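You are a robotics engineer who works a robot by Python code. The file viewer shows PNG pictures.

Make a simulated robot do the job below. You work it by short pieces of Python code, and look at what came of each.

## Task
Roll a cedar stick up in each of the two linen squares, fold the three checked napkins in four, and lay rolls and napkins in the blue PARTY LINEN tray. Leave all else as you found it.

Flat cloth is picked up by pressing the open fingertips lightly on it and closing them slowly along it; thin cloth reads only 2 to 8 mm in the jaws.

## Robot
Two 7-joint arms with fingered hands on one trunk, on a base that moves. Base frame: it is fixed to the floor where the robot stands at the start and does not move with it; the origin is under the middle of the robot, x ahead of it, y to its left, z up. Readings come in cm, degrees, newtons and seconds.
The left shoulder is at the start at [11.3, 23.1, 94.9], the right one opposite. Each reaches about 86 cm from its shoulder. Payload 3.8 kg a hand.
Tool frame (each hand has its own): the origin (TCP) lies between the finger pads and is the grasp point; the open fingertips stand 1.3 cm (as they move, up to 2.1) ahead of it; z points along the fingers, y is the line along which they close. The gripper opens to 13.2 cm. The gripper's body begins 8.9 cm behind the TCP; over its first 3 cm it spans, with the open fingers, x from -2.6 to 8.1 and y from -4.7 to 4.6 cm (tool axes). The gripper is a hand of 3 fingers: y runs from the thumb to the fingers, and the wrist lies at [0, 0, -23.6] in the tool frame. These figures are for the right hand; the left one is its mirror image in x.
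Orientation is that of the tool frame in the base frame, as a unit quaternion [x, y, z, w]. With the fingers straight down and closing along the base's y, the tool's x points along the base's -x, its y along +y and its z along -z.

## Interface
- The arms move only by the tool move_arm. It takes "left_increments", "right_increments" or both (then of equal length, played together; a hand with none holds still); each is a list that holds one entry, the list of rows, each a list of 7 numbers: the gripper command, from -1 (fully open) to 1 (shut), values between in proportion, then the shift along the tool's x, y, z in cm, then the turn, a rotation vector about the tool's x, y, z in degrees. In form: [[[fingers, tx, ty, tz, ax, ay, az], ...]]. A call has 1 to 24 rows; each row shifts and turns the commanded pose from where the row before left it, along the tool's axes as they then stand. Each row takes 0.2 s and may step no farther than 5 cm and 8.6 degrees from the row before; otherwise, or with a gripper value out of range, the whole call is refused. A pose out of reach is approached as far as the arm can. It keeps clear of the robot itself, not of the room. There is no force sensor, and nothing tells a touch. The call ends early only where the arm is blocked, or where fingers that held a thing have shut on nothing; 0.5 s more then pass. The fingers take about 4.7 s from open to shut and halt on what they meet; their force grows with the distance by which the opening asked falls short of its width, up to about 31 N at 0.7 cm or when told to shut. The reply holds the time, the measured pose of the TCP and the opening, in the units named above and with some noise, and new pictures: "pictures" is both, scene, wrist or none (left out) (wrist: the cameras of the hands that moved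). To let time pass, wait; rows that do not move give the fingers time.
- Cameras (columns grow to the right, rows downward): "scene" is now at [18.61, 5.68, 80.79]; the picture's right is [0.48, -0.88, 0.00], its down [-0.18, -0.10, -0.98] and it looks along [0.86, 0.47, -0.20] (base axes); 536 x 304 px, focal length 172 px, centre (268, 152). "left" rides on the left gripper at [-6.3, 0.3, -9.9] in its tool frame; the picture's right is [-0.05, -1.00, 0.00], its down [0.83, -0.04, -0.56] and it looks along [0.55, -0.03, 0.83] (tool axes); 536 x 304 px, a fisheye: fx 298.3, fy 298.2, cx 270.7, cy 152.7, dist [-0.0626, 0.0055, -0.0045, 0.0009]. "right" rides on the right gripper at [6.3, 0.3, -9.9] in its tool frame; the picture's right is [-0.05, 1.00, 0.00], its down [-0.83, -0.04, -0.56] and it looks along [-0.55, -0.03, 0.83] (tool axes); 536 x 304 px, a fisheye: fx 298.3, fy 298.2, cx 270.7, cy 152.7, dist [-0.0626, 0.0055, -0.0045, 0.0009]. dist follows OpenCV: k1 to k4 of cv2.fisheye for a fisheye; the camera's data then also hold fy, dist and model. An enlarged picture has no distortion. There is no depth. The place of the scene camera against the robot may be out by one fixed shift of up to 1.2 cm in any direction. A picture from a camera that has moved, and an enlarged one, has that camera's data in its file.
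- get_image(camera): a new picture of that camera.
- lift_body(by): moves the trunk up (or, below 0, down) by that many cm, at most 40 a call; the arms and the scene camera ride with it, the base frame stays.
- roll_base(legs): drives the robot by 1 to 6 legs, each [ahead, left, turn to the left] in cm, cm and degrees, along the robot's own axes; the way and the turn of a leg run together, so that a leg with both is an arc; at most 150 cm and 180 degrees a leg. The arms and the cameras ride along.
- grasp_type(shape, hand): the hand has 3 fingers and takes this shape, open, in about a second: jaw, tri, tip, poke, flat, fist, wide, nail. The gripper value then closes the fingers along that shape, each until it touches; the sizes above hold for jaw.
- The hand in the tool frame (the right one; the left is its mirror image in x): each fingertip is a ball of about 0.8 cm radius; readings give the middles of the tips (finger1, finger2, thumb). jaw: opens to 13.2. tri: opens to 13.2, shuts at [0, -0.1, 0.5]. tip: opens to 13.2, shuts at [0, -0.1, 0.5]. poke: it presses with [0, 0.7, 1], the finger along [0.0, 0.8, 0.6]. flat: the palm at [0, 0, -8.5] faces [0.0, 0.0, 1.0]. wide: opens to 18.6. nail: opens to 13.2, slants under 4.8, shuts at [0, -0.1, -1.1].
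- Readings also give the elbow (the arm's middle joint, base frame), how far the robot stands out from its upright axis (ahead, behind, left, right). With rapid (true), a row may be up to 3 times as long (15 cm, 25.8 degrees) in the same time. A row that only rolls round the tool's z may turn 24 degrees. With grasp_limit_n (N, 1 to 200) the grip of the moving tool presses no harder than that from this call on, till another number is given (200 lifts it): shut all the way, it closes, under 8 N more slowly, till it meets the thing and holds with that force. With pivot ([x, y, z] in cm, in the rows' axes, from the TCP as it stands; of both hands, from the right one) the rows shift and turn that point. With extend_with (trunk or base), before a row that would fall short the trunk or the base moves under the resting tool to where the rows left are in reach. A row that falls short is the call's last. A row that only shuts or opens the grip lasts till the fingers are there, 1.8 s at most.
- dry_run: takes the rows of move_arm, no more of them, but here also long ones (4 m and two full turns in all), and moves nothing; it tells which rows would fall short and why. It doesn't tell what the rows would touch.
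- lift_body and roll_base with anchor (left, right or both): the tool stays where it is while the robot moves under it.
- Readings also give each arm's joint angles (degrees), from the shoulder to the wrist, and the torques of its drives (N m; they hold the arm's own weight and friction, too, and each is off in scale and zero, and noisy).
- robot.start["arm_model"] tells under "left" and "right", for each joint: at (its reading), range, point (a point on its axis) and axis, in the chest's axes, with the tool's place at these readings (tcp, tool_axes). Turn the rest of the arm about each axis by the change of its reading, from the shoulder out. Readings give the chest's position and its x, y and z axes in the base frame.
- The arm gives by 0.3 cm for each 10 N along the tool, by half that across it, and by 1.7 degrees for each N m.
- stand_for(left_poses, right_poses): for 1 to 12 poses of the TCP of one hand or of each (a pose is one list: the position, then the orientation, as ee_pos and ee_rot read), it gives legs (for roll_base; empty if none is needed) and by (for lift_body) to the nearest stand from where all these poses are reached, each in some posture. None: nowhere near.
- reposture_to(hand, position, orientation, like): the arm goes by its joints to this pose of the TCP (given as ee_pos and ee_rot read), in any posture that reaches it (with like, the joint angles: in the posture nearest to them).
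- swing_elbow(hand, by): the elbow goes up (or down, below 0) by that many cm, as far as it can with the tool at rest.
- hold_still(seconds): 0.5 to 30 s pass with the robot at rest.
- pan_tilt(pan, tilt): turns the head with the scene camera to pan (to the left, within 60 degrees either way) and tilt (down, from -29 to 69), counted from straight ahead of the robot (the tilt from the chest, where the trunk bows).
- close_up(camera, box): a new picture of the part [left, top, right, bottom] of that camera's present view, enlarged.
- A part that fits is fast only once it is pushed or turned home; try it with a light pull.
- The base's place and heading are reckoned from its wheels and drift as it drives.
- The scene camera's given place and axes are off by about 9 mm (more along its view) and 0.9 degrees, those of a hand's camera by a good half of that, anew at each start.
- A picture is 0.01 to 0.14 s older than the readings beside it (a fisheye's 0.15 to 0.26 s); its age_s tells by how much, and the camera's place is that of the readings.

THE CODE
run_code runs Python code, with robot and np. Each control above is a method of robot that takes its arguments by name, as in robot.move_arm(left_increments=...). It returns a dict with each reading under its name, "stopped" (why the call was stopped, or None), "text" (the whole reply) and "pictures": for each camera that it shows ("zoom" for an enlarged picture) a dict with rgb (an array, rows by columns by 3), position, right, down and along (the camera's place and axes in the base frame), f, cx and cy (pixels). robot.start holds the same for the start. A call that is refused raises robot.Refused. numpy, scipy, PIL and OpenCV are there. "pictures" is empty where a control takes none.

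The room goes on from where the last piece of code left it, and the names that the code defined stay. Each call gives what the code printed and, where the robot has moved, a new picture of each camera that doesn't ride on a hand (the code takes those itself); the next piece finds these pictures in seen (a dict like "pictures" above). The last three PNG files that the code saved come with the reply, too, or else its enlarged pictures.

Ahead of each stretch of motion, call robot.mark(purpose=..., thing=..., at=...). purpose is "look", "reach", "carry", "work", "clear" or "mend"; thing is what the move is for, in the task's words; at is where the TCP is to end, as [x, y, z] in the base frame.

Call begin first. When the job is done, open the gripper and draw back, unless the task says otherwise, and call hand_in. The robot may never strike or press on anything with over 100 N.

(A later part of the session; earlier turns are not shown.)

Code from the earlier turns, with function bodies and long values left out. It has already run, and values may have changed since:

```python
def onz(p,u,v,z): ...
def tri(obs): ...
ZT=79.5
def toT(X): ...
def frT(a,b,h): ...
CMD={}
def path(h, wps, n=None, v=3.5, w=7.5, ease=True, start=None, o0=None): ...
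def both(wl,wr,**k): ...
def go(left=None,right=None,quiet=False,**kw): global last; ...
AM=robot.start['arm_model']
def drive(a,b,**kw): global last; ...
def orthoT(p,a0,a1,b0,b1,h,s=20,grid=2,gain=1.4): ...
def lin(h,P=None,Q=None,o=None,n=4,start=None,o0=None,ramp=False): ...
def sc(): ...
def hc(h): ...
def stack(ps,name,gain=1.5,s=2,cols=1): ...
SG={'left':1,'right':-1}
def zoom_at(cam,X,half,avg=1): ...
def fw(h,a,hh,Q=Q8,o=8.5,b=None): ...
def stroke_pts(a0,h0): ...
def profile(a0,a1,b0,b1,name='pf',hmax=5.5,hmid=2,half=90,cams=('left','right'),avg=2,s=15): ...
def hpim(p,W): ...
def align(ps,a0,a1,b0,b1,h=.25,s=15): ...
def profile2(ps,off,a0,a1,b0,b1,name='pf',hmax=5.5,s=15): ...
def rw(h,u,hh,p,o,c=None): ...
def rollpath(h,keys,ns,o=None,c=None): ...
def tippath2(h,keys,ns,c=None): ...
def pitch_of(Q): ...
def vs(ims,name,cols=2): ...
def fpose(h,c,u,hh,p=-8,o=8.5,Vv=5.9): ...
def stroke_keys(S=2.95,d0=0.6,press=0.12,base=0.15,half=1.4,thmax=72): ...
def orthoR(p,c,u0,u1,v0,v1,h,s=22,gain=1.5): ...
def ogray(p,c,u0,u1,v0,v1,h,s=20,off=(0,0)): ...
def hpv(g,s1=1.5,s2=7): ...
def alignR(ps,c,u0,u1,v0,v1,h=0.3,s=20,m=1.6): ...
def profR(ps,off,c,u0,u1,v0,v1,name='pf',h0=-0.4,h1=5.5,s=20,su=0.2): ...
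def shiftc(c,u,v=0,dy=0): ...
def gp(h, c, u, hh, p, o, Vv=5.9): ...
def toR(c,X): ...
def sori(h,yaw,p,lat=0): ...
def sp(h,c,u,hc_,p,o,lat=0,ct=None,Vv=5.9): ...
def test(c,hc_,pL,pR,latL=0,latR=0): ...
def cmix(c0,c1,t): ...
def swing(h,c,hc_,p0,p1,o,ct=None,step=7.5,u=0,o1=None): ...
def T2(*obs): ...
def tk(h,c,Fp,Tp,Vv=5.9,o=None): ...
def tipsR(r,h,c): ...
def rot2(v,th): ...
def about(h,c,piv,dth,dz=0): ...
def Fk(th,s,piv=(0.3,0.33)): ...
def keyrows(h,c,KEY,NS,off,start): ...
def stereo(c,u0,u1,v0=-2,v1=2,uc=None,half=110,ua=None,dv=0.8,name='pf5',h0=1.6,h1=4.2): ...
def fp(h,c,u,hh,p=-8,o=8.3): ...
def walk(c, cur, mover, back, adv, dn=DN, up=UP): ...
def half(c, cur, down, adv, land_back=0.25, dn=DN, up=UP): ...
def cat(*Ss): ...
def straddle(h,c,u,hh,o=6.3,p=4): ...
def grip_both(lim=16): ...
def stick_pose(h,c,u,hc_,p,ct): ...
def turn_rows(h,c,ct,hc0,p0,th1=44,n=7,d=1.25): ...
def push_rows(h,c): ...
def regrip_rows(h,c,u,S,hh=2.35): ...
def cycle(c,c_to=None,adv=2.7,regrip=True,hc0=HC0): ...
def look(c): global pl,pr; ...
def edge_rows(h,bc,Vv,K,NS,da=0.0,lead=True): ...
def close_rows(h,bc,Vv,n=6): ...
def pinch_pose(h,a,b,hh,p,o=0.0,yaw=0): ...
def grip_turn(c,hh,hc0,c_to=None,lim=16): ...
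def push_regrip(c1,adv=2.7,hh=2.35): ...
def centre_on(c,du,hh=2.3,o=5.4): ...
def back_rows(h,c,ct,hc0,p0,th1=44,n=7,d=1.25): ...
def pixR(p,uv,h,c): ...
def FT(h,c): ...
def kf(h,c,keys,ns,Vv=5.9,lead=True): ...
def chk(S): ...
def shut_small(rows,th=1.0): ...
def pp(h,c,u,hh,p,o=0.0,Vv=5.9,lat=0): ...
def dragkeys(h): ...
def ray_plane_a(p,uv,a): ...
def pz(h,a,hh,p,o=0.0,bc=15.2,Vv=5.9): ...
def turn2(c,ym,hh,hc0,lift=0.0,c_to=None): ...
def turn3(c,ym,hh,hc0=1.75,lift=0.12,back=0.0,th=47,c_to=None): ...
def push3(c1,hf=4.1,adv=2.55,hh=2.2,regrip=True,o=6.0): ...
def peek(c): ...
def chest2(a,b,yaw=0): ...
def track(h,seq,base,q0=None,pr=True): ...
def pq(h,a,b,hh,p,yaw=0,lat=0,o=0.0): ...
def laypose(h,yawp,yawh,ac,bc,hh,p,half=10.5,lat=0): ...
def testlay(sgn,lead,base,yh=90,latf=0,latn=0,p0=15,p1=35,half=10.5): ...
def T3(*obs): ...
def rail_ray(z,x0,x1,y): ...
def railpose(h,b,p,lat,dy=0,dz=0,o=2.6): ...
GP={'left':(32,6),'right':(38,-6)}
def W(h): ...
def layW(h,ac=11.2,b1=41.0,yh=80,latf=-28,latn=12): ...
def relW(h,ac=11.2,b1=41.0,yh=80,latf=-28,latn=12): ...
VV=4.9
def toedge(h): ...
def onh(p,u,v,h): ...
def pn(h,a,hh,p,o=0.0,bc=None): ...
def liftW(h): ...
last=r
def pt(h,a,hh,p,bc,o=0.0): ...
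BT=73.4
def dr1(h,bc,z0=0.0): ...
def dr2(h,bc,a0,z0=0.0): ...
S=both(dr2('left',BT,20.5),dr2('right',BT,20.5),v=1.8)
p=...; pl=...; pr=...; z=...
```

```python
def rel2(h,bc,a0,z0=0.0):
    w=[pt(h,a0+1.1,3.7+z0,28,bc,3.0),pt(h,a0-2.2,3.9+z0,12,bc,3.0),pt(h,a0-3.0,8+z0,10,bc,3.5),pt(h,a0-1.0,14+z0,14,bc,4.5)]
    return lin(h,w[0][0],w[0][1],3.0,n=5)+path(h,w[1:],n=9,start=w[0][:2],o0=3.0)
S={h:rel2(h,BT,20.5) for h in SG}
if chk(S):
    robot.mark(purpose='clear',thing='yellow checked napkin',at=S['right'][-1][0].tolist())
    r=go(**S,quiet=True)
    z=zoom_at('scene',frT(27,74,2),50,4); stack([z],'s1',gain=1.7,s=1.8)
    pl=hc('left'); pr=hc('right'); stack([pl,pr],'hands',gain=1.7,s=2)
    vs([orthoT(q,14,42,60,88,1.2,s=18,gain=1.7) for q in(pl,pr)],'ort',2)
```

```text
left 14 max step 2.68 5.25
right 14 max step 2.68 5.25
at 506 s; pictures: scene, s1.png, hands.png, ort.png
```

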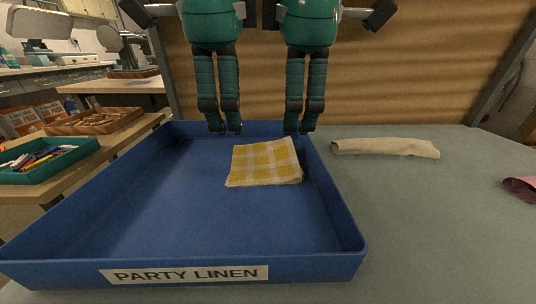

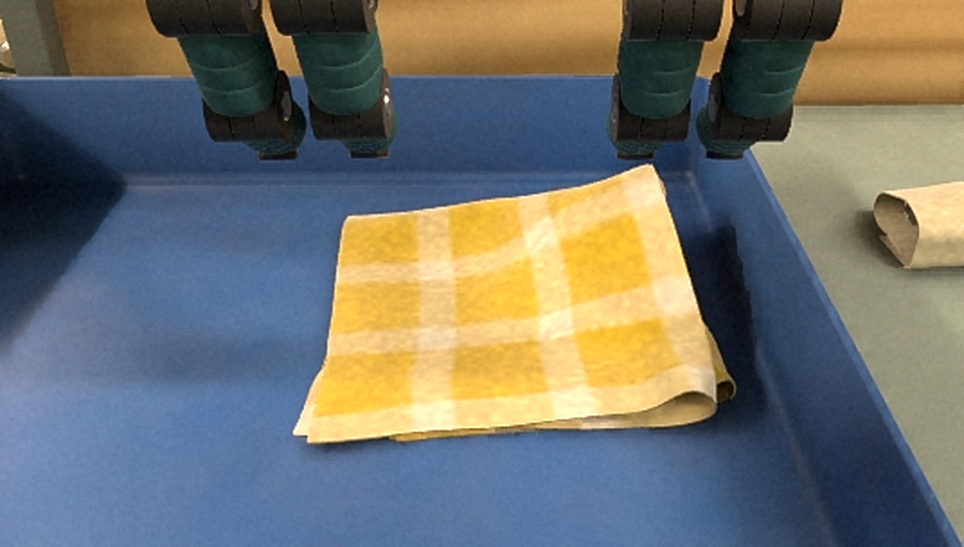

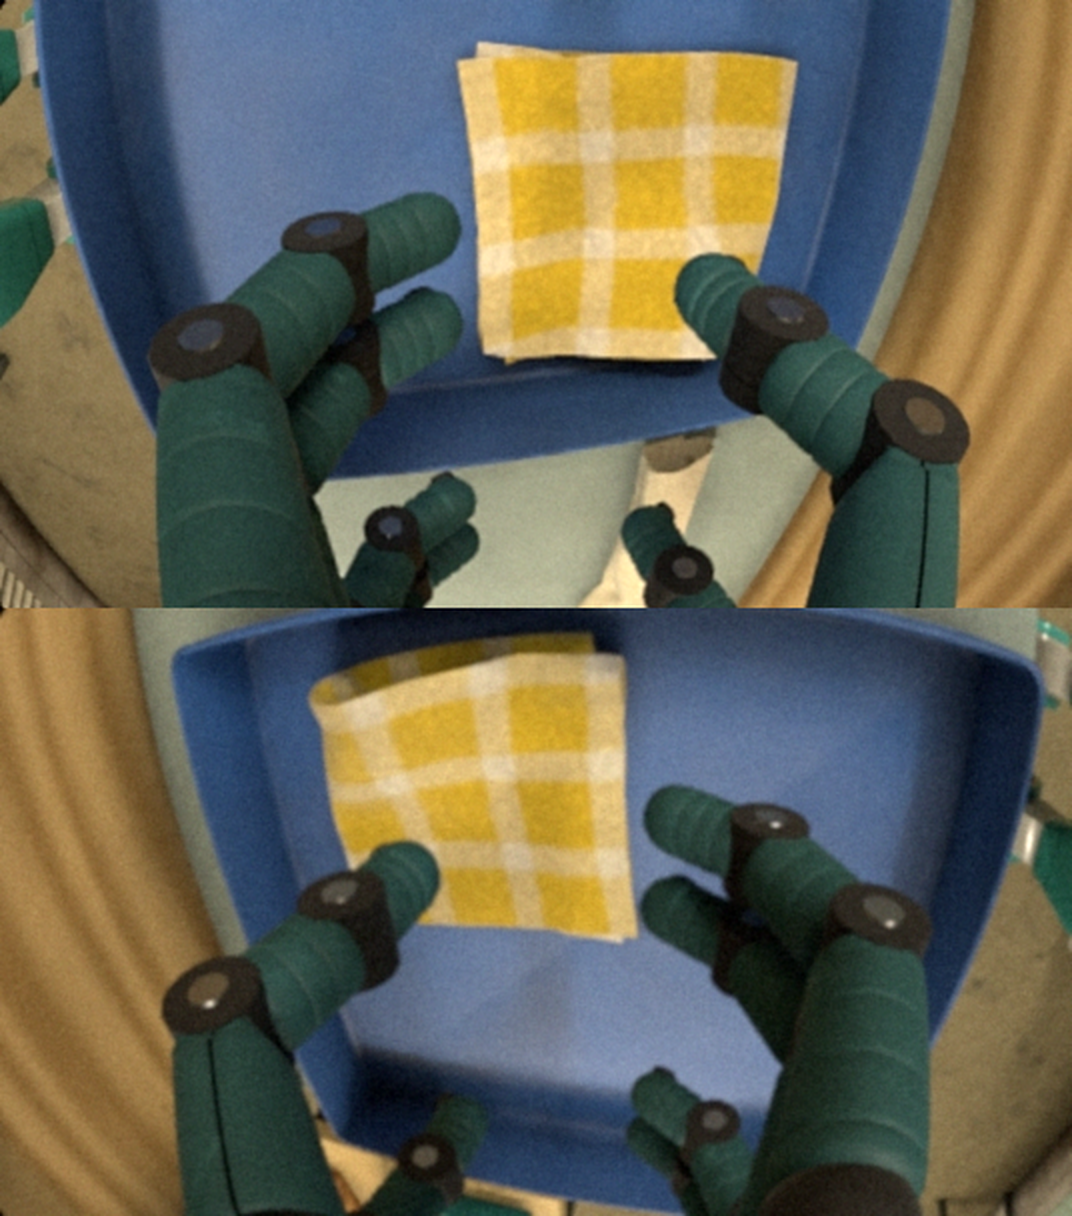

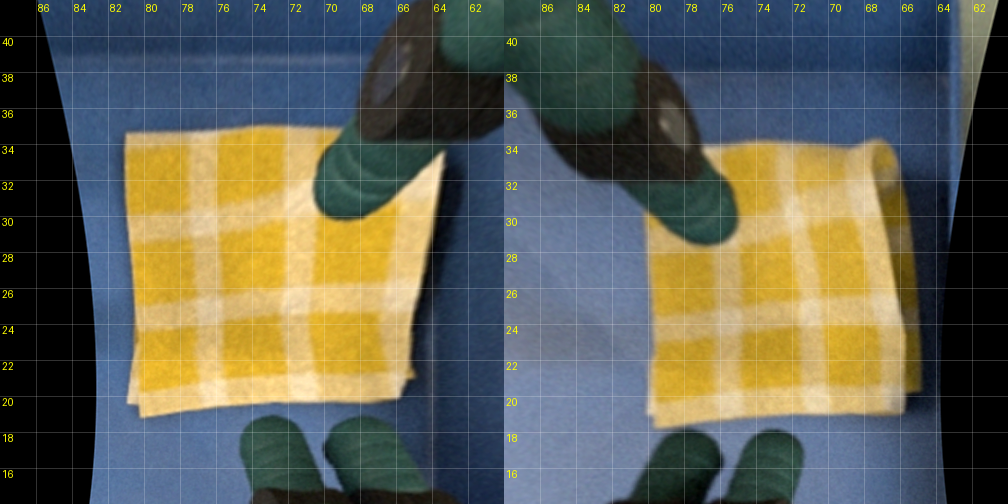

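```python
p=sc(); stack([p],'s',gain=1.3,s=2.5)
print(last['text'][:2500])
```

```text
time_s: 506.5
left_ee_pos: [50.63, 47.16, 94.26]
left_ee_rot: [0.737, -0.665, 0.082, -0.089]
left_finger_gap: 4.48
left_shape: jaw
left_fingertips: [[-1.2, 3.05, 0.5], [1.2, 3.01, 0.54], [0.05, -3.06, 0.44]]
left_joint angles: [88.7, 41.1, -69.2, 103.1, 73.0, -88.9, -99.7]
left_joint torques: [16.69, 2.72, 6.43, 1.0, -0.41, -0.14, 0.12]
left_elbow: [34.19, 74.51, 116.71]
right_ee_pos: [51.26, 37.29, 94.18]
right_ee_rot: [0.735, -0.668, 0.08, -0.091]
right_finger_gap: 4.38
right_shape: jaw
right_fingertips: [[1.23, 3.01, 0.48], [-1.16, 2.99, 0.54], [0.0, -3.05, 0.39]]
right_joint angles: [125.4, 39.4, -116.9, 103.8, 98.6, -50.2, -96.8]
right_joint torques: [15.78, 4.33, 4.75, -2.74, -0.24, -0.03, 0.09]
right_elbow: [37.89, 13.19, 133.9]
left joints allow a turn about the tool's z of: [70.0, -280.0]
right joints allow a turn about the tool's z of: [290.0, -70.0]
trunk travel left (down, up): [-47.0, 1.1]
robot x, y, heading: [3.24, 37.85, 5.5]
stands out: [54.0, 28.0, 39.0, 34.0]
chest position: [2.43, 37.67, 117.45]
chest axes: [[0.9801, 0.0921, -0.1756], [-0.0936, 0.9956, 0.0], [0.1749, 0.0164, 0.9845]]
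head pan, tilt: [0.1, 30.0]
at 506 s; pictures: s.png
```

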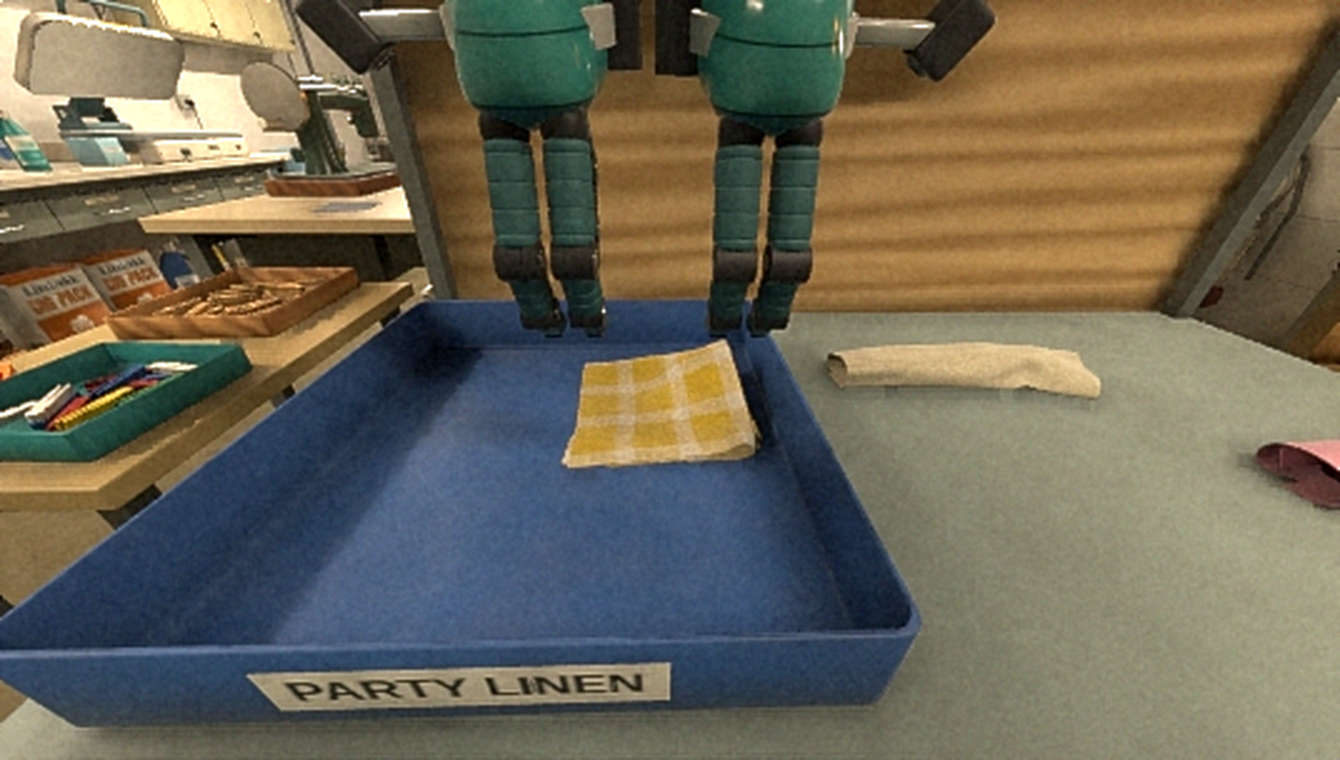

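```python
robot.mark(purpose='reach',thing='red checked napkin',at=[float(x) for x in frT(41,50.5,47.3)])
r=drive(-29,50.5)
r=robot.pan_tilt(pan=0,tilt=5); last=r
ps=sc(); stack([ps],'s',gain=1.3,s=2.5)
z=zoom_at('scene',frT(41,50.5,40),80,4); stack([z],'z',gain=1.4,s=1.2)
print(toT(ps['position']), [toT(CMD[h][0]) for h in SG])
```

```text
base [-28.92  50.16] 5.7 None [54.0, 28.0, 39.0, 34.0]
[-5.24 49.62 28.4 ] [array([18.93, 55.11, 14.62]), array([18.57, 45.26, 14.56])]
at 511 s; pictures: scene, s.png, z.png
```

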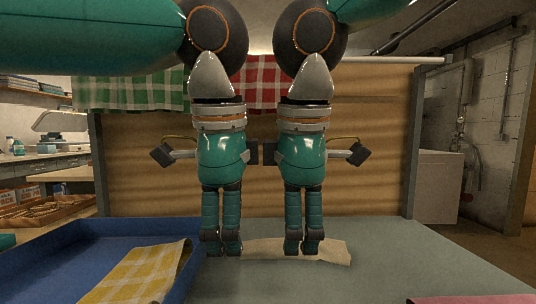

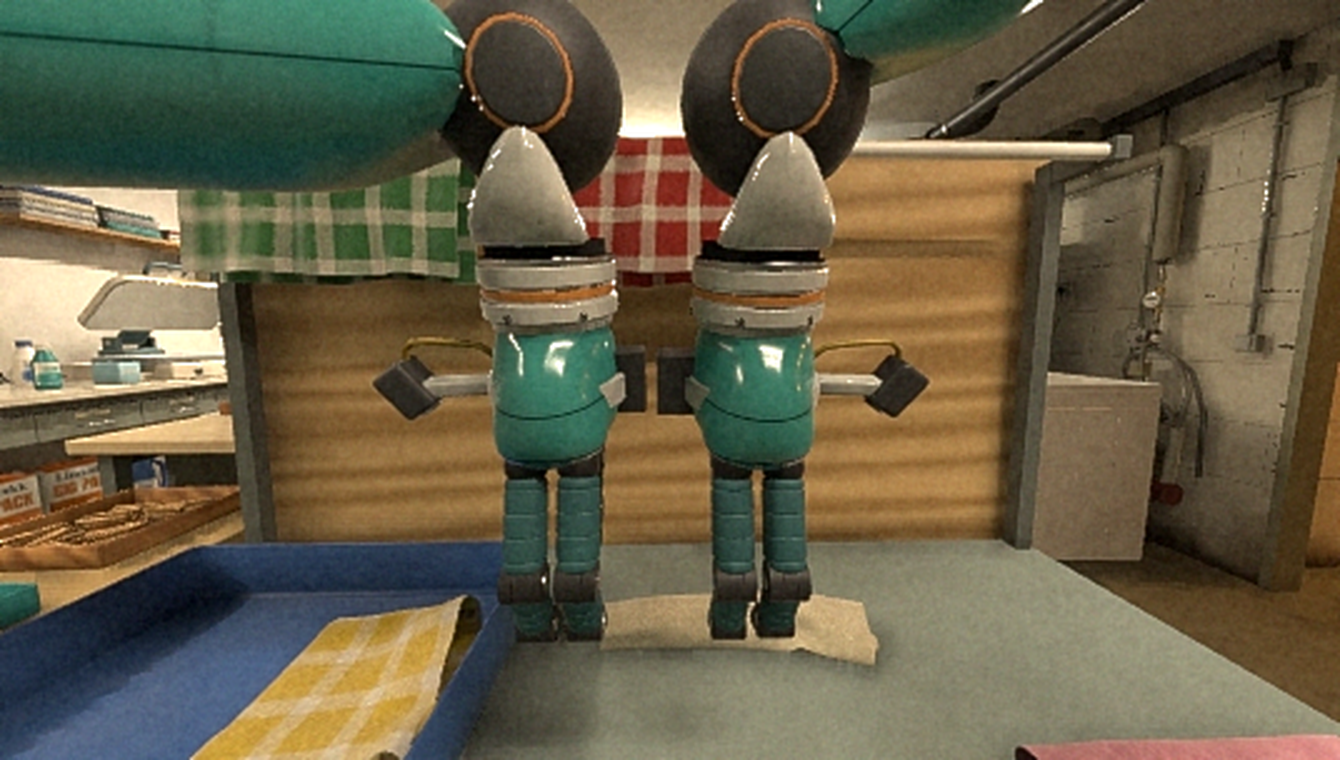

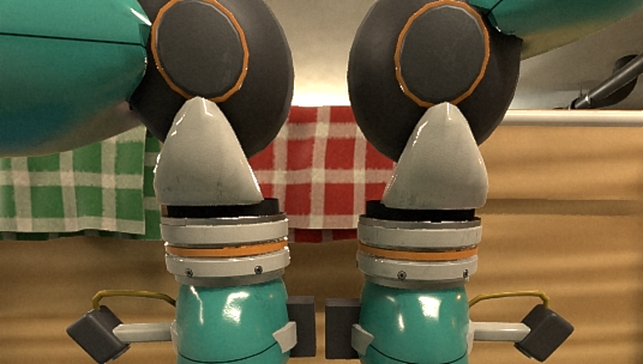

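```python
CB=50.5
def upW(h,cb):
    s=SG[h]; p,l=GP[h]
    return [pq(h,21,cb+s*6.5,28,15,0,l*0.3,4.5),pq(h,27,cb+s*9,48,p-2,0,l*0.7,5),pq(h,35.5,cb+s*10.5,54.5,p,0,l,5)]
S=both(upW('left',CB),upW('right',CB),v=3.5,w=7)
print(chk(S))
print(np.array(AM['left']['range']).T, np.array(AM['right']['range']).T)
for h in SG: track(h,S[h],(-28.92,50.16,0.2))
```

```text
left 16 max step 3.39 2.32
right 16 max step 3.39 3.23
True
[[ -66.  -23. -147.    2. -164. -115. -172.]
 [ 170.  147.  147.  144.  164.  115.  172.]] [[ -66.  -23. -147.    2. -164. -115. -172.]
 [ 170.  147.  147.  144.  164.  115.  172.]]
left maxerr 0.00 q end [ 127   37  -58   40   80  -97 -150] margin [43 60 79 38 77 13 22]
right maxerr 0.00 q end [ 144   36 -106   48  109  -80 -141] margin [21 59 31 39 52 35 31]
at 511 s; pictures: scene
```

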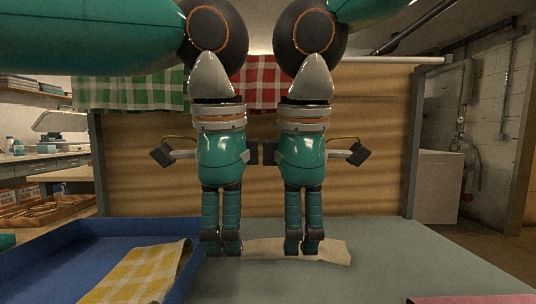

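```python
robot.mark(purpose='reach',thing='red checked napkin',at=[float(x) for x in frT(41,50.5,47.3)])
r=go(**S)
pl=hc('left'); pr=hc('right'); stack([pl,pr],'hands',gain=1.4,s=2)
ps=sc(); z=zoom_at('scene',frT(41,50.5,41),75,4); stack([z],'z',gain=1.4,s=1.6)
```

```text
left T [35.21 60.9  54.91] err [-0.03 -0.15 -0.01] rot err 0.3 gap 4.92 q [126.2, 35.4, -56.4, 38.1, 78.2, -97.0, -150.7] 
   tips [[-1.21, 3.22, 0.5], [1.21, 3.16, 0.46], [0.03, -3.25, 0.43]] tipH [52.69 52.96 56.26] tq [17.36, 3.65, 3.12, 1.11, -0.37, 0.23, 0.13]
right T [35.15 39.99 54.88] err [-0.04 -0.06 -0.01] rot err 0.3 gap 4.84 q [142.2, 36.2, -104.2, 46.8, 107.0, -81.0, -141.7] 
   tips [[1.11, 3.24, 0.54], [-1.21, 3.2, 0.51], [0.02, -3.29, 0.46]] tipH [52.56 52.42 56.54] tq [16.18, 4.72, 2.59, -4.13, -0.45, 0.5, 0.09]
t 514.3 stopped None chest [4.14, 14.33, 117.48]
at 514 s; pictures: scene, hands.png, z.png
```

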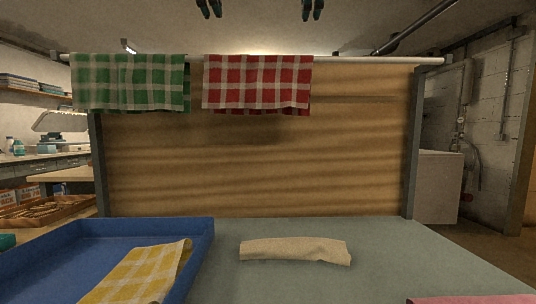

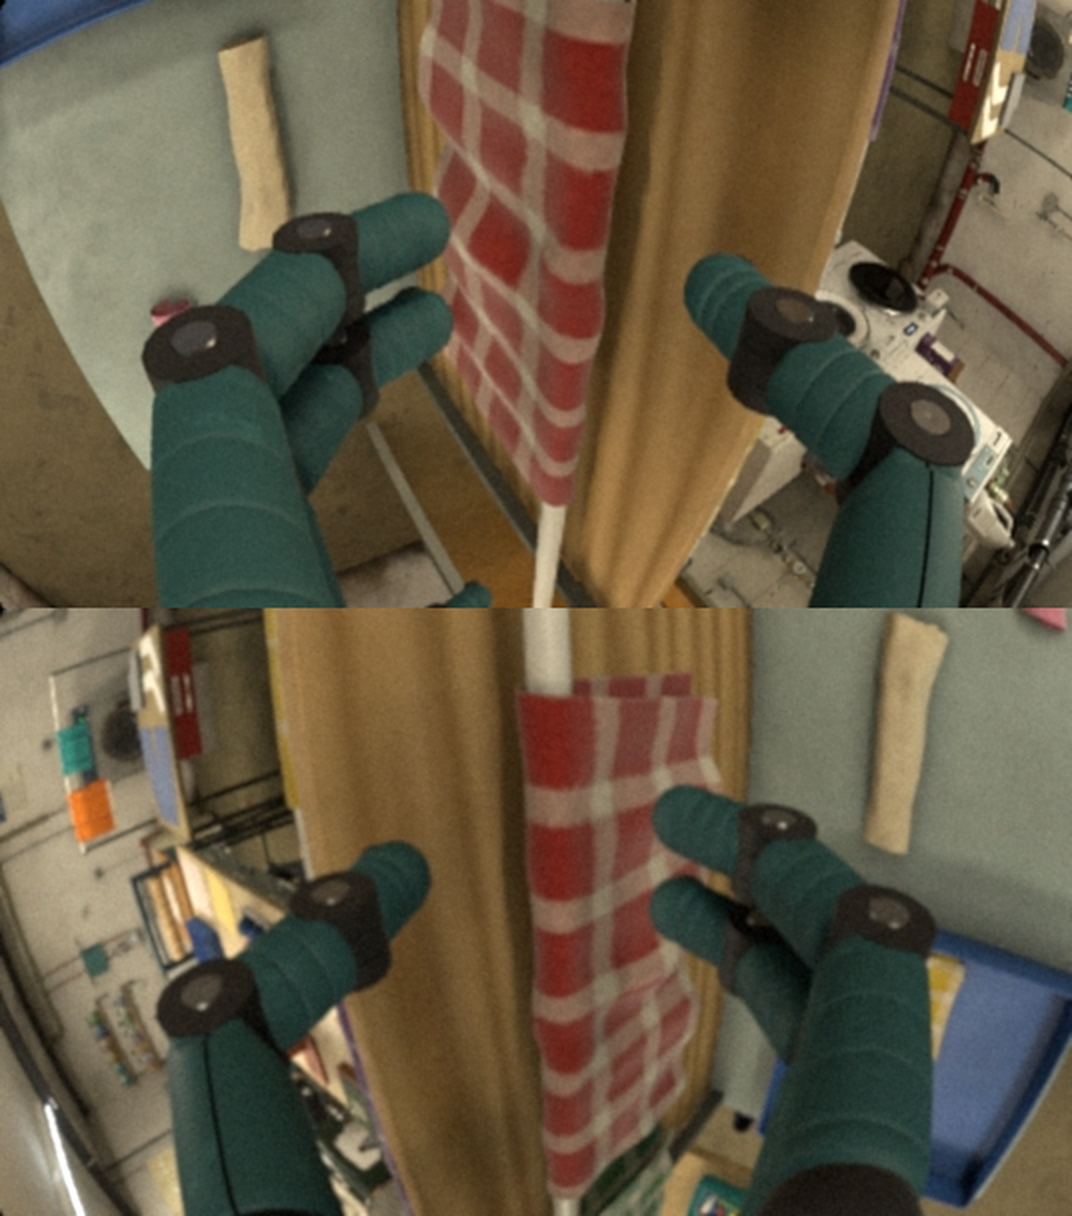

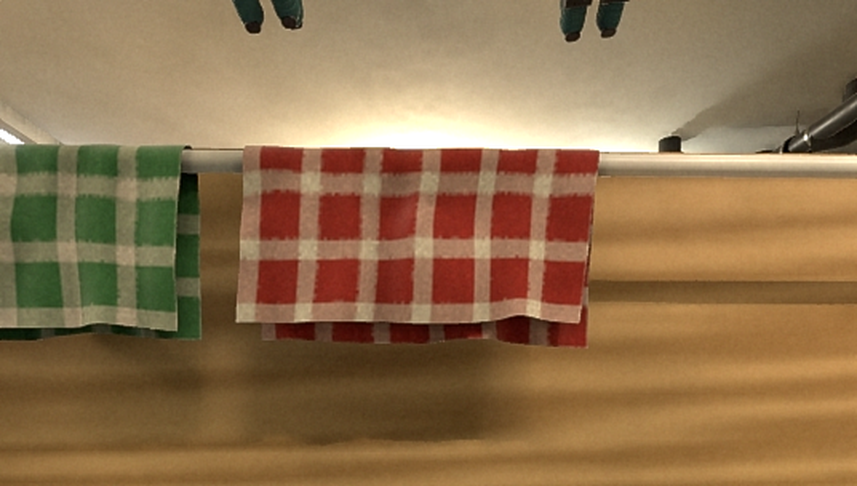

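```python
print(T3((pl,553,503),(pr,548,695-608)))
print(T3((pl,551,503),(pr,546,695-608)))
zl=zoom_at('left',frT(41,60,47.3),70,5); zr=zoom_at('right',frT(41,39,47.3),70,5)
stack([zl,zr],'zr',gain=1.6,s=1.2,cols=2); print(zl['rgb'].shape)
zl2=zoom_at('left',frT(41,36,47.3),40,5); zr2=zoom_at('right',frT(41,64,47.3),40,5)
stack([zl2,zr2],'zr2',gain=1.6,s=1.2,cols=2)
print(toT(pl['position']),toT(pr['position']))
```

```text
(array([40.8 , 37.22, 47.53]), [0.2, 0.2])
(array([40.78, 37.21, 47.52]), [0.11, 0.11])
(536, 536, 3)
[29.6  68.15 62.23] [28.01 34.49 63.79]
at 514 s; pictures: zr.png, zr2.png
```

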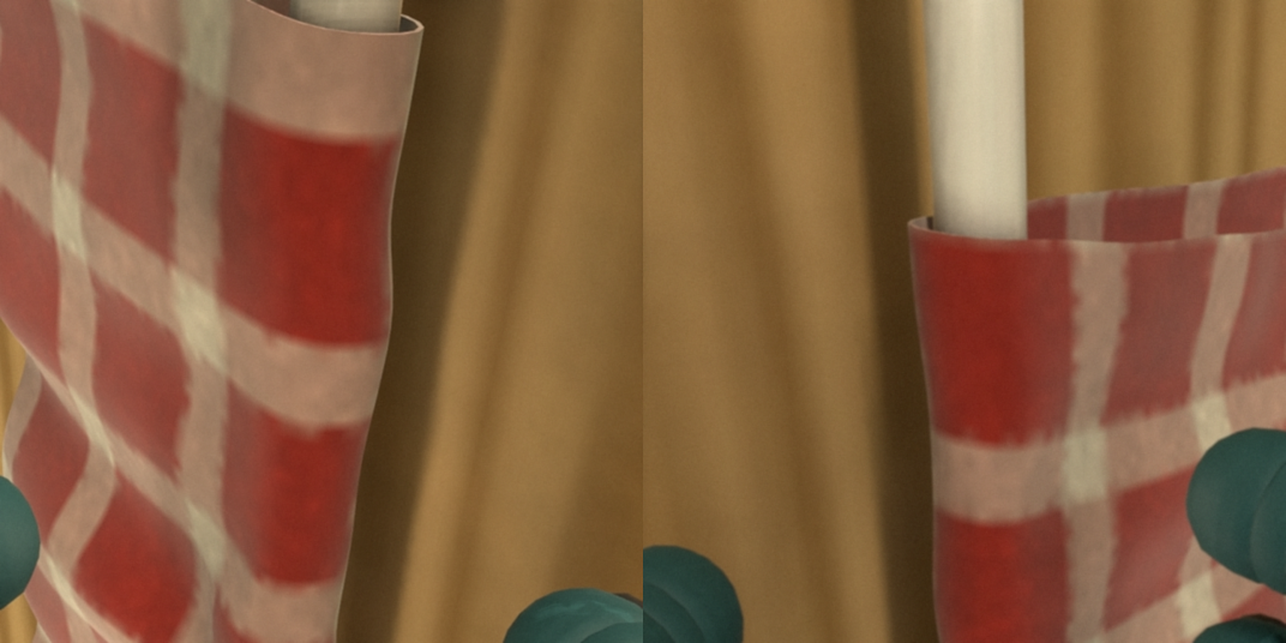

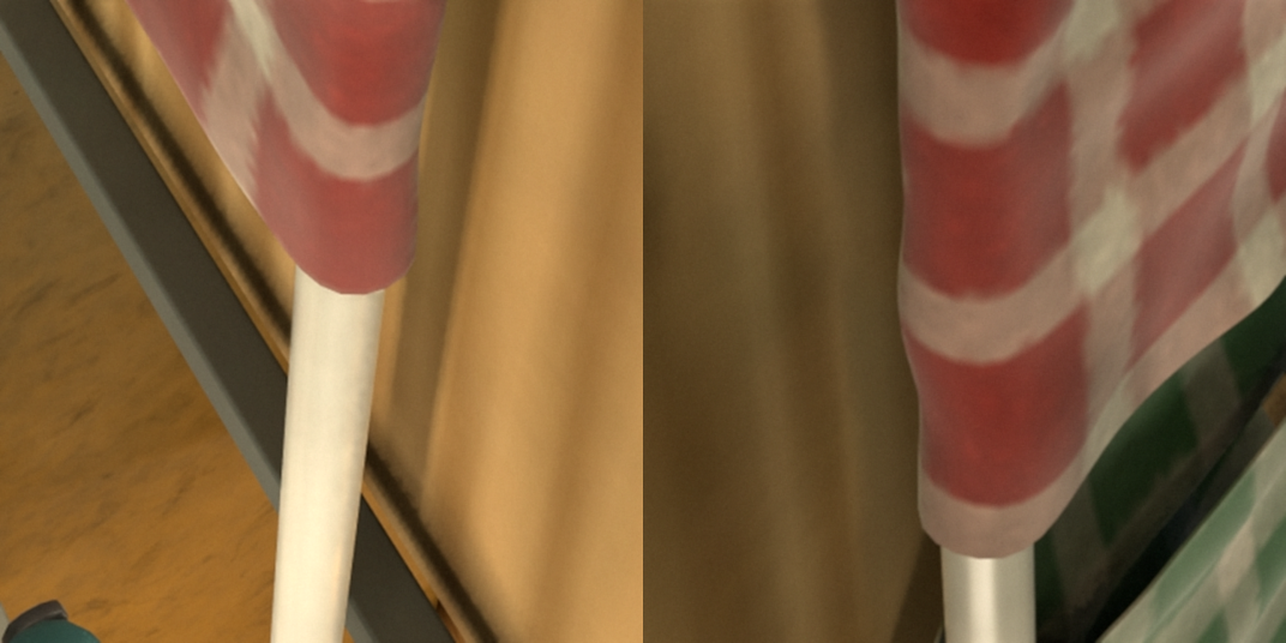

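```python
print('L near',rail_ray(zl,291,401,12)); print('R near',rail_ray(zr,288,382,100),rail_ray(zr,290,384,200))
print('L far',rail_ray(zl2,288,375,350)); print('R far',rail_ray(zr2,300,391,580))
def TZ(*obs):
    X,e=tri([(p,u/1.2,v/1.2) for p,u,v in obs]); return np.round(toT(X),2),e
print('left end',TZ((zl,350,32),(zr2,345,556)))
print('right end',TZ((zl2,350,293),(zr,336,238)))
for nm,z,u,v in (('Lend',zl,350,32),('Rend',zr,336,238)):
    print(nm,[np.round(toT(onz(z,u/1.2,v/1.2,ZT+hh)),2) for hh in (48.0,48.2)])
import sys
```

```text
L near ([array([41.33, 64.98, 47.  ]), array([41.1 , 65.05, 47.3 ]), array([40.87, 65.11, 47.6 ])], 1.56)
R near ([array([40.82, 35.2 , 47.  ]), array([40.59, 35.19, 47.3 ]), array([40.36, 35.18, 47.6 ])], 1.48) ([array([40.85, 36.69, 47.  ]), array([40.62, 36.65, 47.3 ]), array([40.39, 36.61, 47.6 ])], 1.54)
L far ([array([41.51, 33.36, 47.  ]), array([41.28, 34.05, 47.3 ]), array([41.04, 34.73, 47.6 ])], 1.57)
R far ([array([40.86, 67.22, 47.  ]), array([40.63, 66.64, 47.3 ]), array([40.4 , 66.05, 47.6 ])], 1.57)
left end (array([40.4 , 64.97, 47.96]), [0.23, 0.23])
right end (array([40.74, 37.2 , 47.77]), [0.34, 0.34])
Lend [array([40.66, 64.95, 48.  ]), array([40.51, 64.99, 48.2 ])]
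Rend [array([40.13, 37.12, 48.  ]), array([39.98, 37.09, 48.2 ])]
at 514 s; pictures: none, as the robot has not moved
```

```python
RA={'left':41.1,'right':40.65}
CB=51.05; GB={'left':CB+10.5,'right':CB-10.5}
S=both([railpose('left',GB['left'],*GP['left'],-0.3,-2.6,2.6)],[railpose('right',GB['right'],*GP['right'],-0.3,-2.6,2.6)],v=1.8,w=4)
print(chk(S))
r=go(**S)
def railshot():
    global zl,zr
    zl=zoom_at('left',frT(RA['left'],GB['left'],47.3),110,4); zr=zoom_at('right',frT(RA['right'],GB['right'],47.3),110,4)
    stack([zl,zr],'zr',gain=1.6,s=1.2,cols=2)
railshot()
```

```text
left 7 max step 1.24 0.0
right 7 max step 1.18 0.0
True
left T [39.77 61.72 50.06] err [ 0.05 -0.16 -0.01] rot err 0.3 gap 2.84 q [122.9, 30.3, -56.9, 26.8, 76.1, -90.0, -158.1] 
   tips [[-1.2, 2.19, 0.49], [1.24, 2.24, 0.49], [0.01, -2.24, 0.42]] tipH [48.39 48.57 50.89] tq [19.03, 3.42, 2.37, 1.26, -0.27, 0.24, 0.11]
right T [39.04 40.85 49.88] err [ 0.05 -0.03 -0.03] rot err 0.3 gap 2.76 q [136.3, 31.6, -105.7, 41.4, 106.6, -75.9, -142.6] 
   tips [[1.19, 2.08, 0.47], [-1.16, 2.25, 0.55], [-0.07, -1.97, 0.37]] tipH [48.33 47.97 50.79] tq [17.34, 5.86, 2.67, -4.05, -0.4, 0.45, 0.06]
t 516.2 stopped None chest [4.11, 14.33, 117.55]
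at 516 s; pictures: scene, zr.png
```

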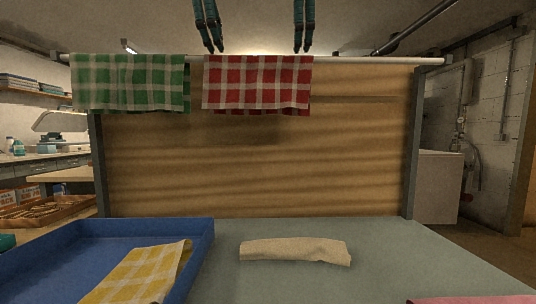

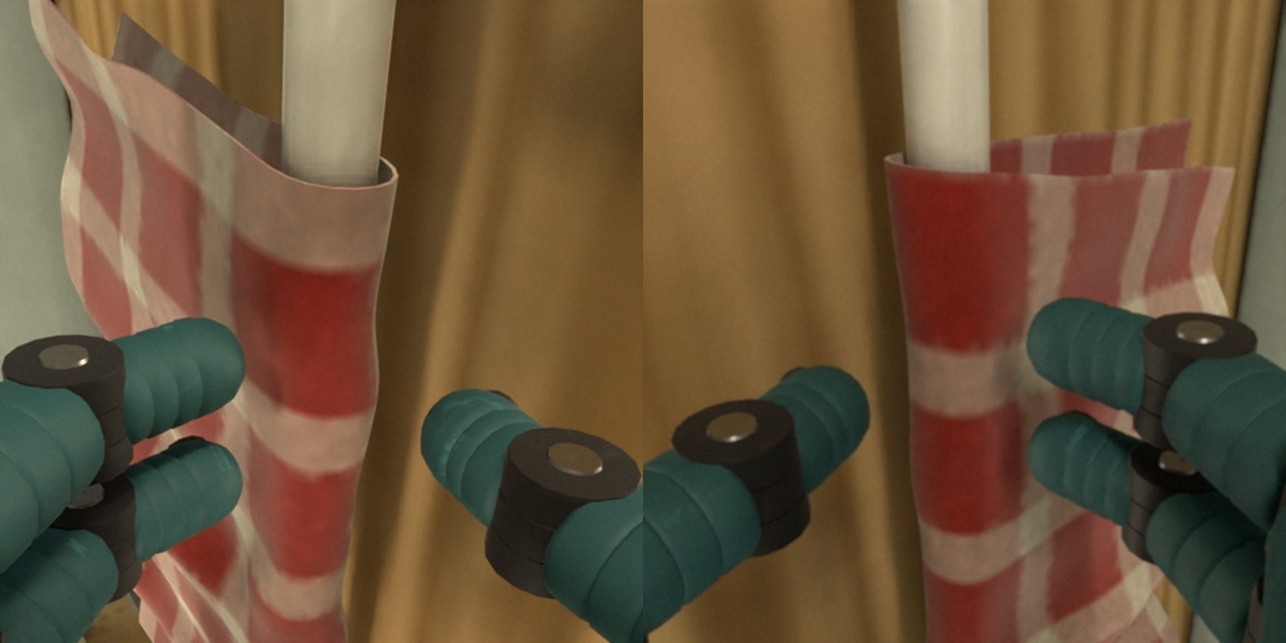

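```python
S={h:lin(h,*railpose(h,GB[h],*GP[h],-0.5,-0.6,2.6),n=4) for h in SG}
r=go(**S)
railshot()
ps=sc(); z=zoom_at('scene',frT(41,50.5,41),75,4); stack([z],'z',gain=1.4,s=1.6)
```

```text
left T [41.01 61.52 48.49] err [ 0.07 -0.14 -0.  ] rot err 0.3 gap 2.44 q [122.6, 27.5, -57.0, 21.0, 75.6, -87.5, -161.1] 
   tips [[-1.19, 2.03, 0.59], [1.2, 2.1, 0.68], [0.01, -2.24, 0.42]] tipH [46.82 46.91 49.32] tq [18.84, 4.56, 1.94, 1.66, -0.25, 0.24, 0.14]
right T [40.45 40.58 48.45] err [ 0.08 -0.09 -0.02] rot err 0.3 gap 2.56 q [133.9, 29.9, -105.2, 37.8, 106.1, -75.0, -144.4] 
   tips [[1.28, 2.1, 0.58], [-1.14, 2.18, 0.69], [-0.01, -2.25, 0.38]] tipH [46.81 46.48 49.53] tq [17.53, 5.45, 2.65, -3.98, -0.44, 0.49, 0.1]
t 517.4 stopped None chest [4.13, 14.31, 117.55]
at 518 s; pictures: scene, zr.png, z.png
```

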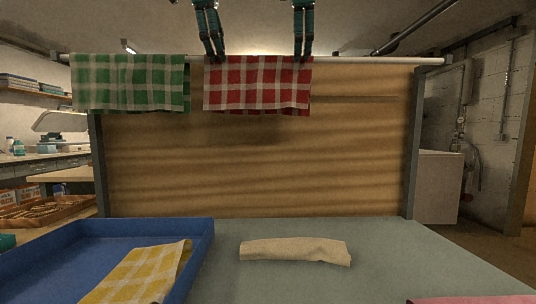

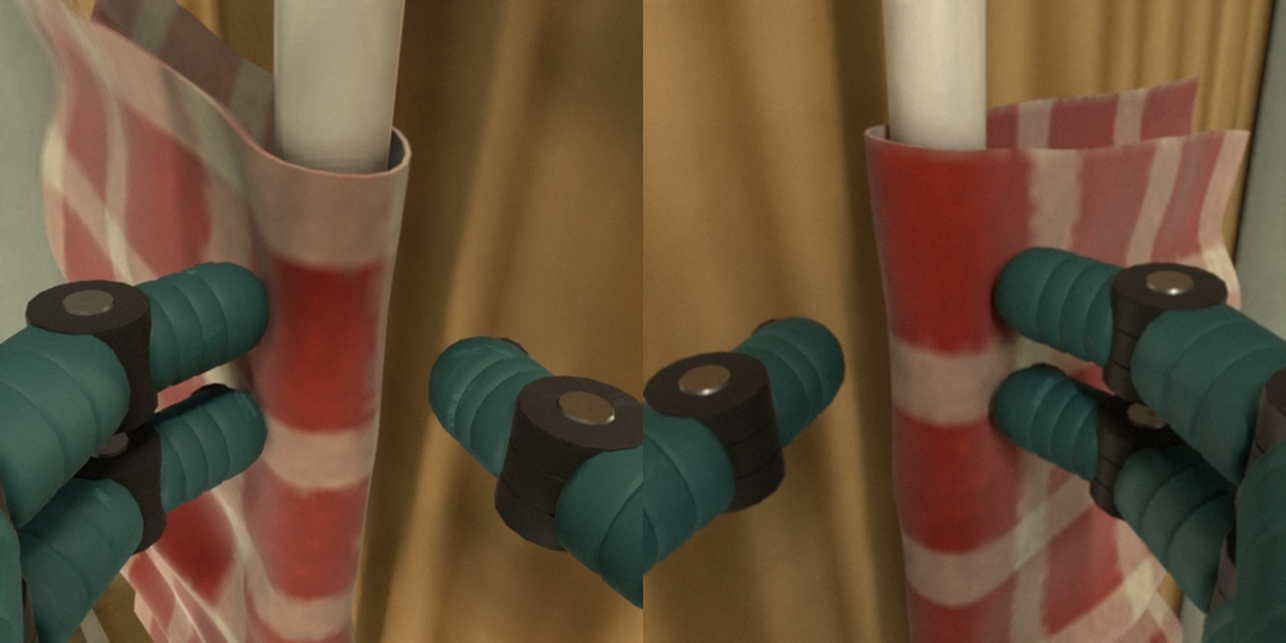

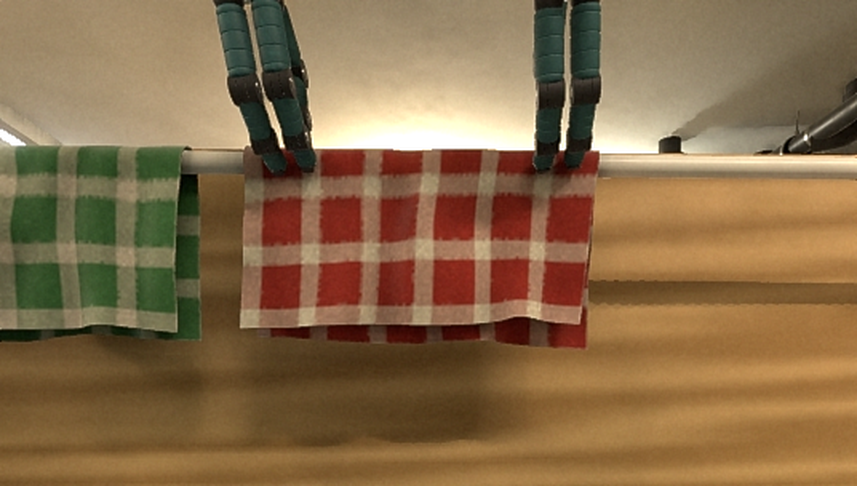

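```python
DY={'left':-0.52,'right':-0.7}
S={h:lin(h,*railpose(h,GB[h],*GP[h],DY[h],0.3,2.6),n=3) for h in SG}
r=go(**S)
railshot()
ps=sc(); z=zoom_at('scene',frT(41,50.5,41),75,4); stack([z],'z',gain=1.4,s=1.6)
```

```text
left T [41.48 61.46 47.8 ] err [ 0.04 -0.11  0.06] rot err 0.3 gap 2.44 q [122.8, 25.8, -56.9, 17.5, 75.4, -86.3, -162.9] 
   tips [[-1.19, 2.03, 0.59], [1.2, 2.1, 0.68], [0.01, -2.24, 0.42]] tipH [46.13 46.22 48.63] tq [19.84, 3.71, 1.6, 1.37, -0.21, 0.24, 0.05]
right T [41.1  40.5  47.91] err [ 0.02 -0.07  0.02] rot err 0.3 gap 2.7 q [132.8, 28.6, -104.8, 35.1, 105.9, -74.7, -145.7] 
   tips [[1.23, 2.17, 0.52], [-1.26, 2.12, 0.56], [-0.01, -2.25, 0.38]] tipH [46.27 46.07 48.99] tq [17.8, 5.42, 2.57, -4.93, -0.63, 0.73, 0.01]
t 518.9 stopped None chest [4.09, 14.31, 117.55]
at 520 s; pictures: scene, zr.png, z.png
```

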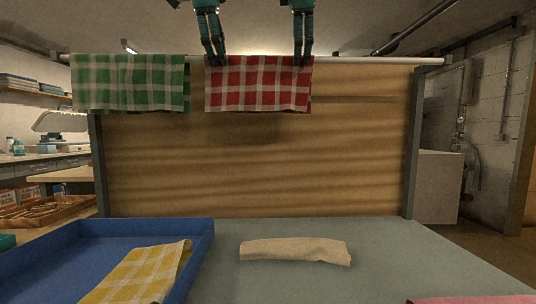

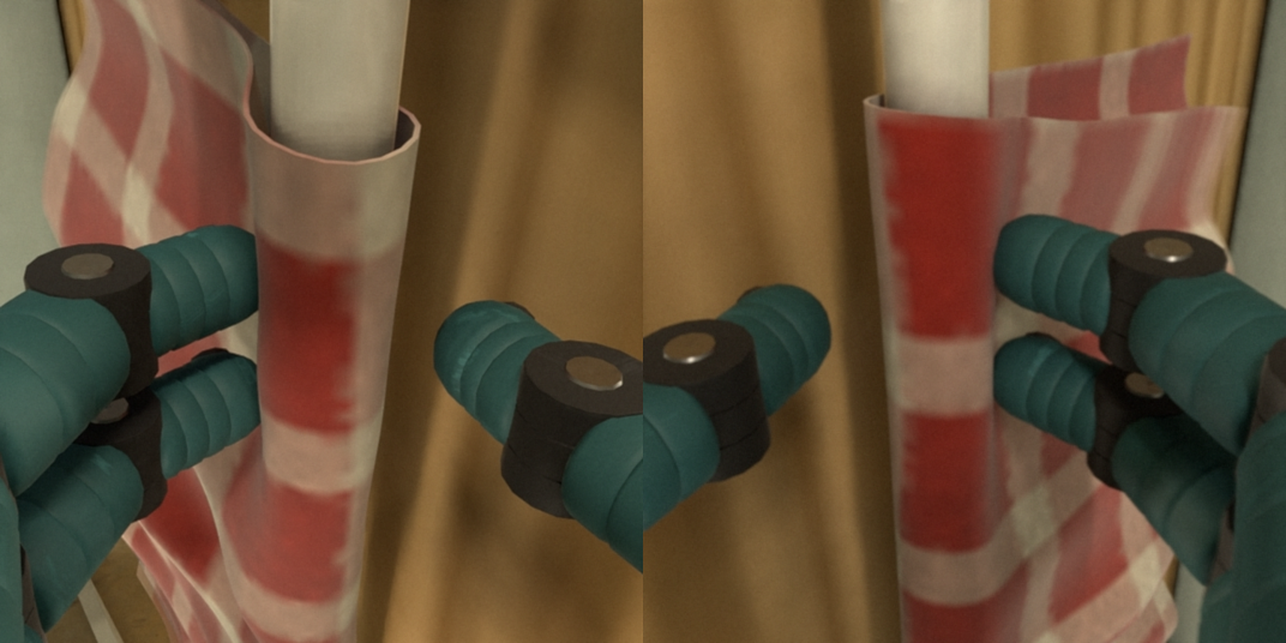

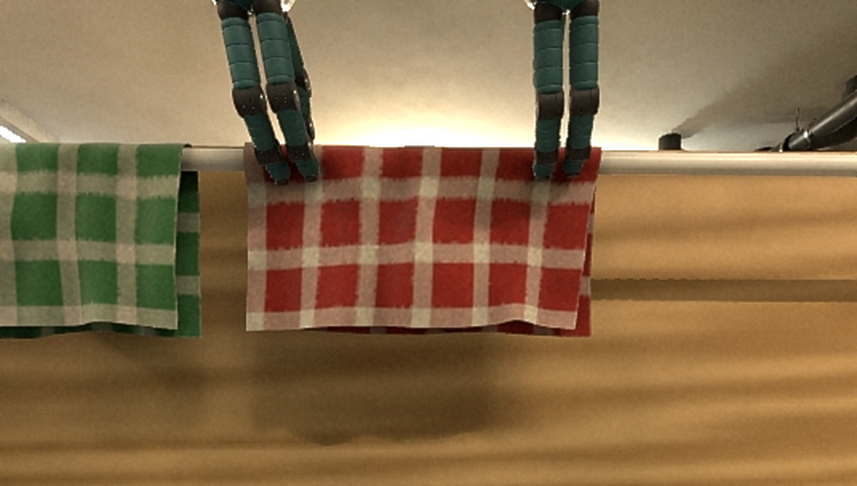

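```python
S={'left':lin('left',*railpose('left',GB['left'],*GP['left'],-0.6,0.6,2.6),n=3),'right':lin('right',*railpose('right',GB['right'],*GP['right'],-0.9,1.05,2.6),n=3)}
r=go(**S)
railshot()
ps=sc(); z=zoom_at('scene',frT(41,50.5,41),75,4); stack([z],'z',gain=1.4,s=1.6)
```

```text
left T [41.72 61.39 47.48] err [ 0.06 -0.15 -0.05] rot err 0.3 gap 2.52 q [123.7, 26.5, -62.2, 18.1, 80.4, -85.4, -162.4] 
   tips [[-1.19, 2.03, 0.59], [1.16, 2.09, 0.51], [0.01, -2.24, 0.42]] tipH [45.81 46.05 48.31] tq [19.14, 3.79, 1.72, 1.05, -0.2, 0.25, 0.07]
right T [41.82 40.45 47.33] err [ 0.13 -0.04 -0.09] rot err 0.3 gap 2.64 q [132.4, 27.6, -104.6, 32.6, 105.7, -74.6, -146.9] 
   tips [[1.22, 2.34, 0.56], [-1.19, 2.28, 0.56], [-0.01, -2.25, 0.38]] tipH [45.55 45.4  48.41] tq [22.01, 7.72, 2.75, -5.95, -1.17, 1.71, 0.07]
t 522.1 stopped None chest [4.28, 14.35, 117.4]
at 523 s; pictures: scene, zr.png, z.png
```

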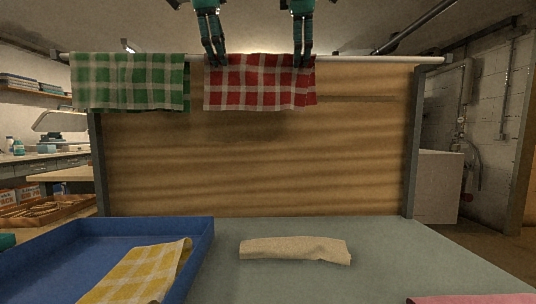

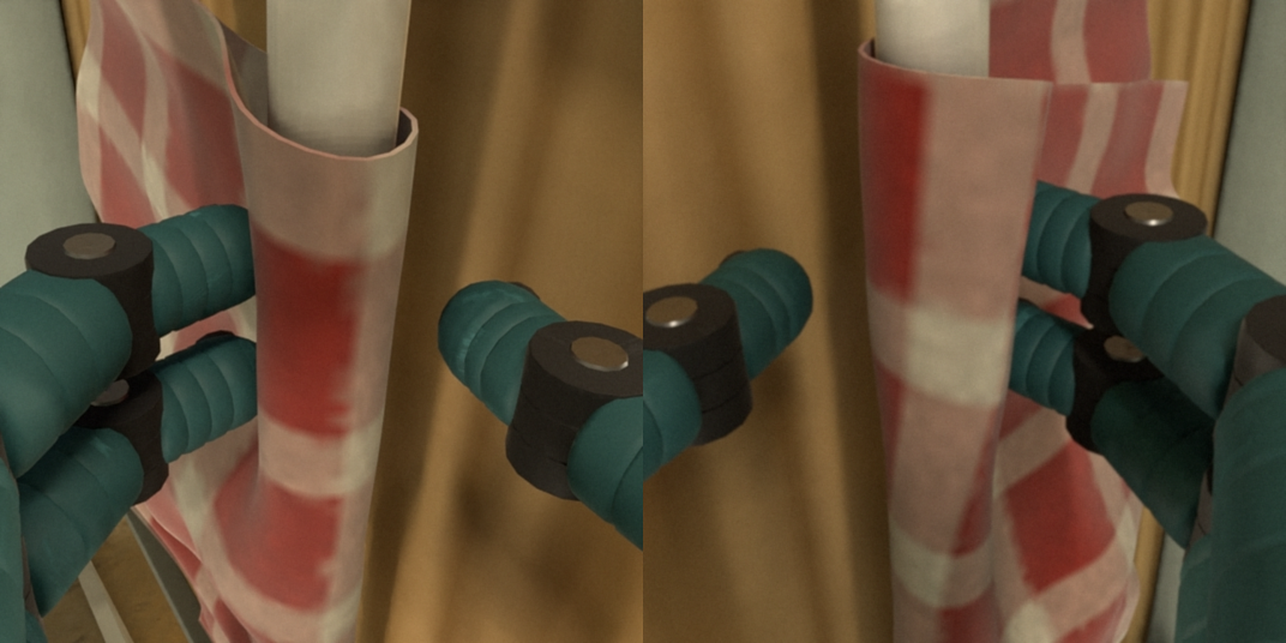

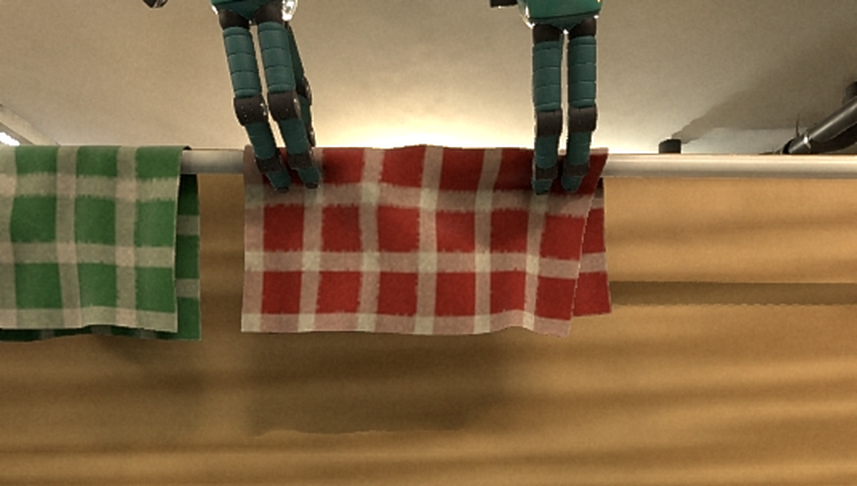

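```python
robot.mark(purpose='work',thing='red checked napkin',at=[float(x) for x in frT(41,50.5,47.3)])
rp=lambda h,dy,dz,o=2.6: railpose(h,GB[h],*GP[h],dy,dz,o)
S=dict(left=path('left',[rp('left',-0.25,0.45),rp('left',-0.2,0.0)],n=5,ease=False),
       right=path('right',[rp('right',-0.3,0.75),rp('right',-0.15,0.0),rp('right',-0.1,-0.7)],n=5,ease=False))
r=go(**S)
railshot()
ps=sc(); z=zoom_at('scene',frT(41,50.5,41),75,4); stack([z],'z',gain=1.4,s=1.6)
```

```text
left T [41.05 61.48 47.85] err [ 0.04 -0.12  0.02] rot err 0.3 gap 2.52 q [122.6, 29.9, -61.9, 25.7, 80.2, -86.7, -158.4] 
   tips [[-1.19, 2.03, 0.59], [1.16, 2.09, 0.51], [0.01, -2.24, 0.42]] tipH [46.18 46.42 48.68] tq [19.73, 3.56, 2.51, 1.16, -0.23, 0.26, 0.05]
right T [40.05 40.65 48.32] err [ 0.06 -0.03  0.02] rot err 0.2 gap 2.64 q [135.9, 31.2, -107.6, 41.1, 107.7, -74.0, -142.8] 
   tips [[1.19, 2.09, 0.49], [-1.16, 2.1, 0.52], [-0.01, -2.25, 0.38]] tipH [46.75 46.53 49.4 ] tq [17.05, 5.34, 2.84, -4.65, -0.36, 0.43, 0.05]
t 525.1 stopped None chest [4.25, 14.36, 117.39]
at 525 s; pictures: scene, zr.png, z.png
```

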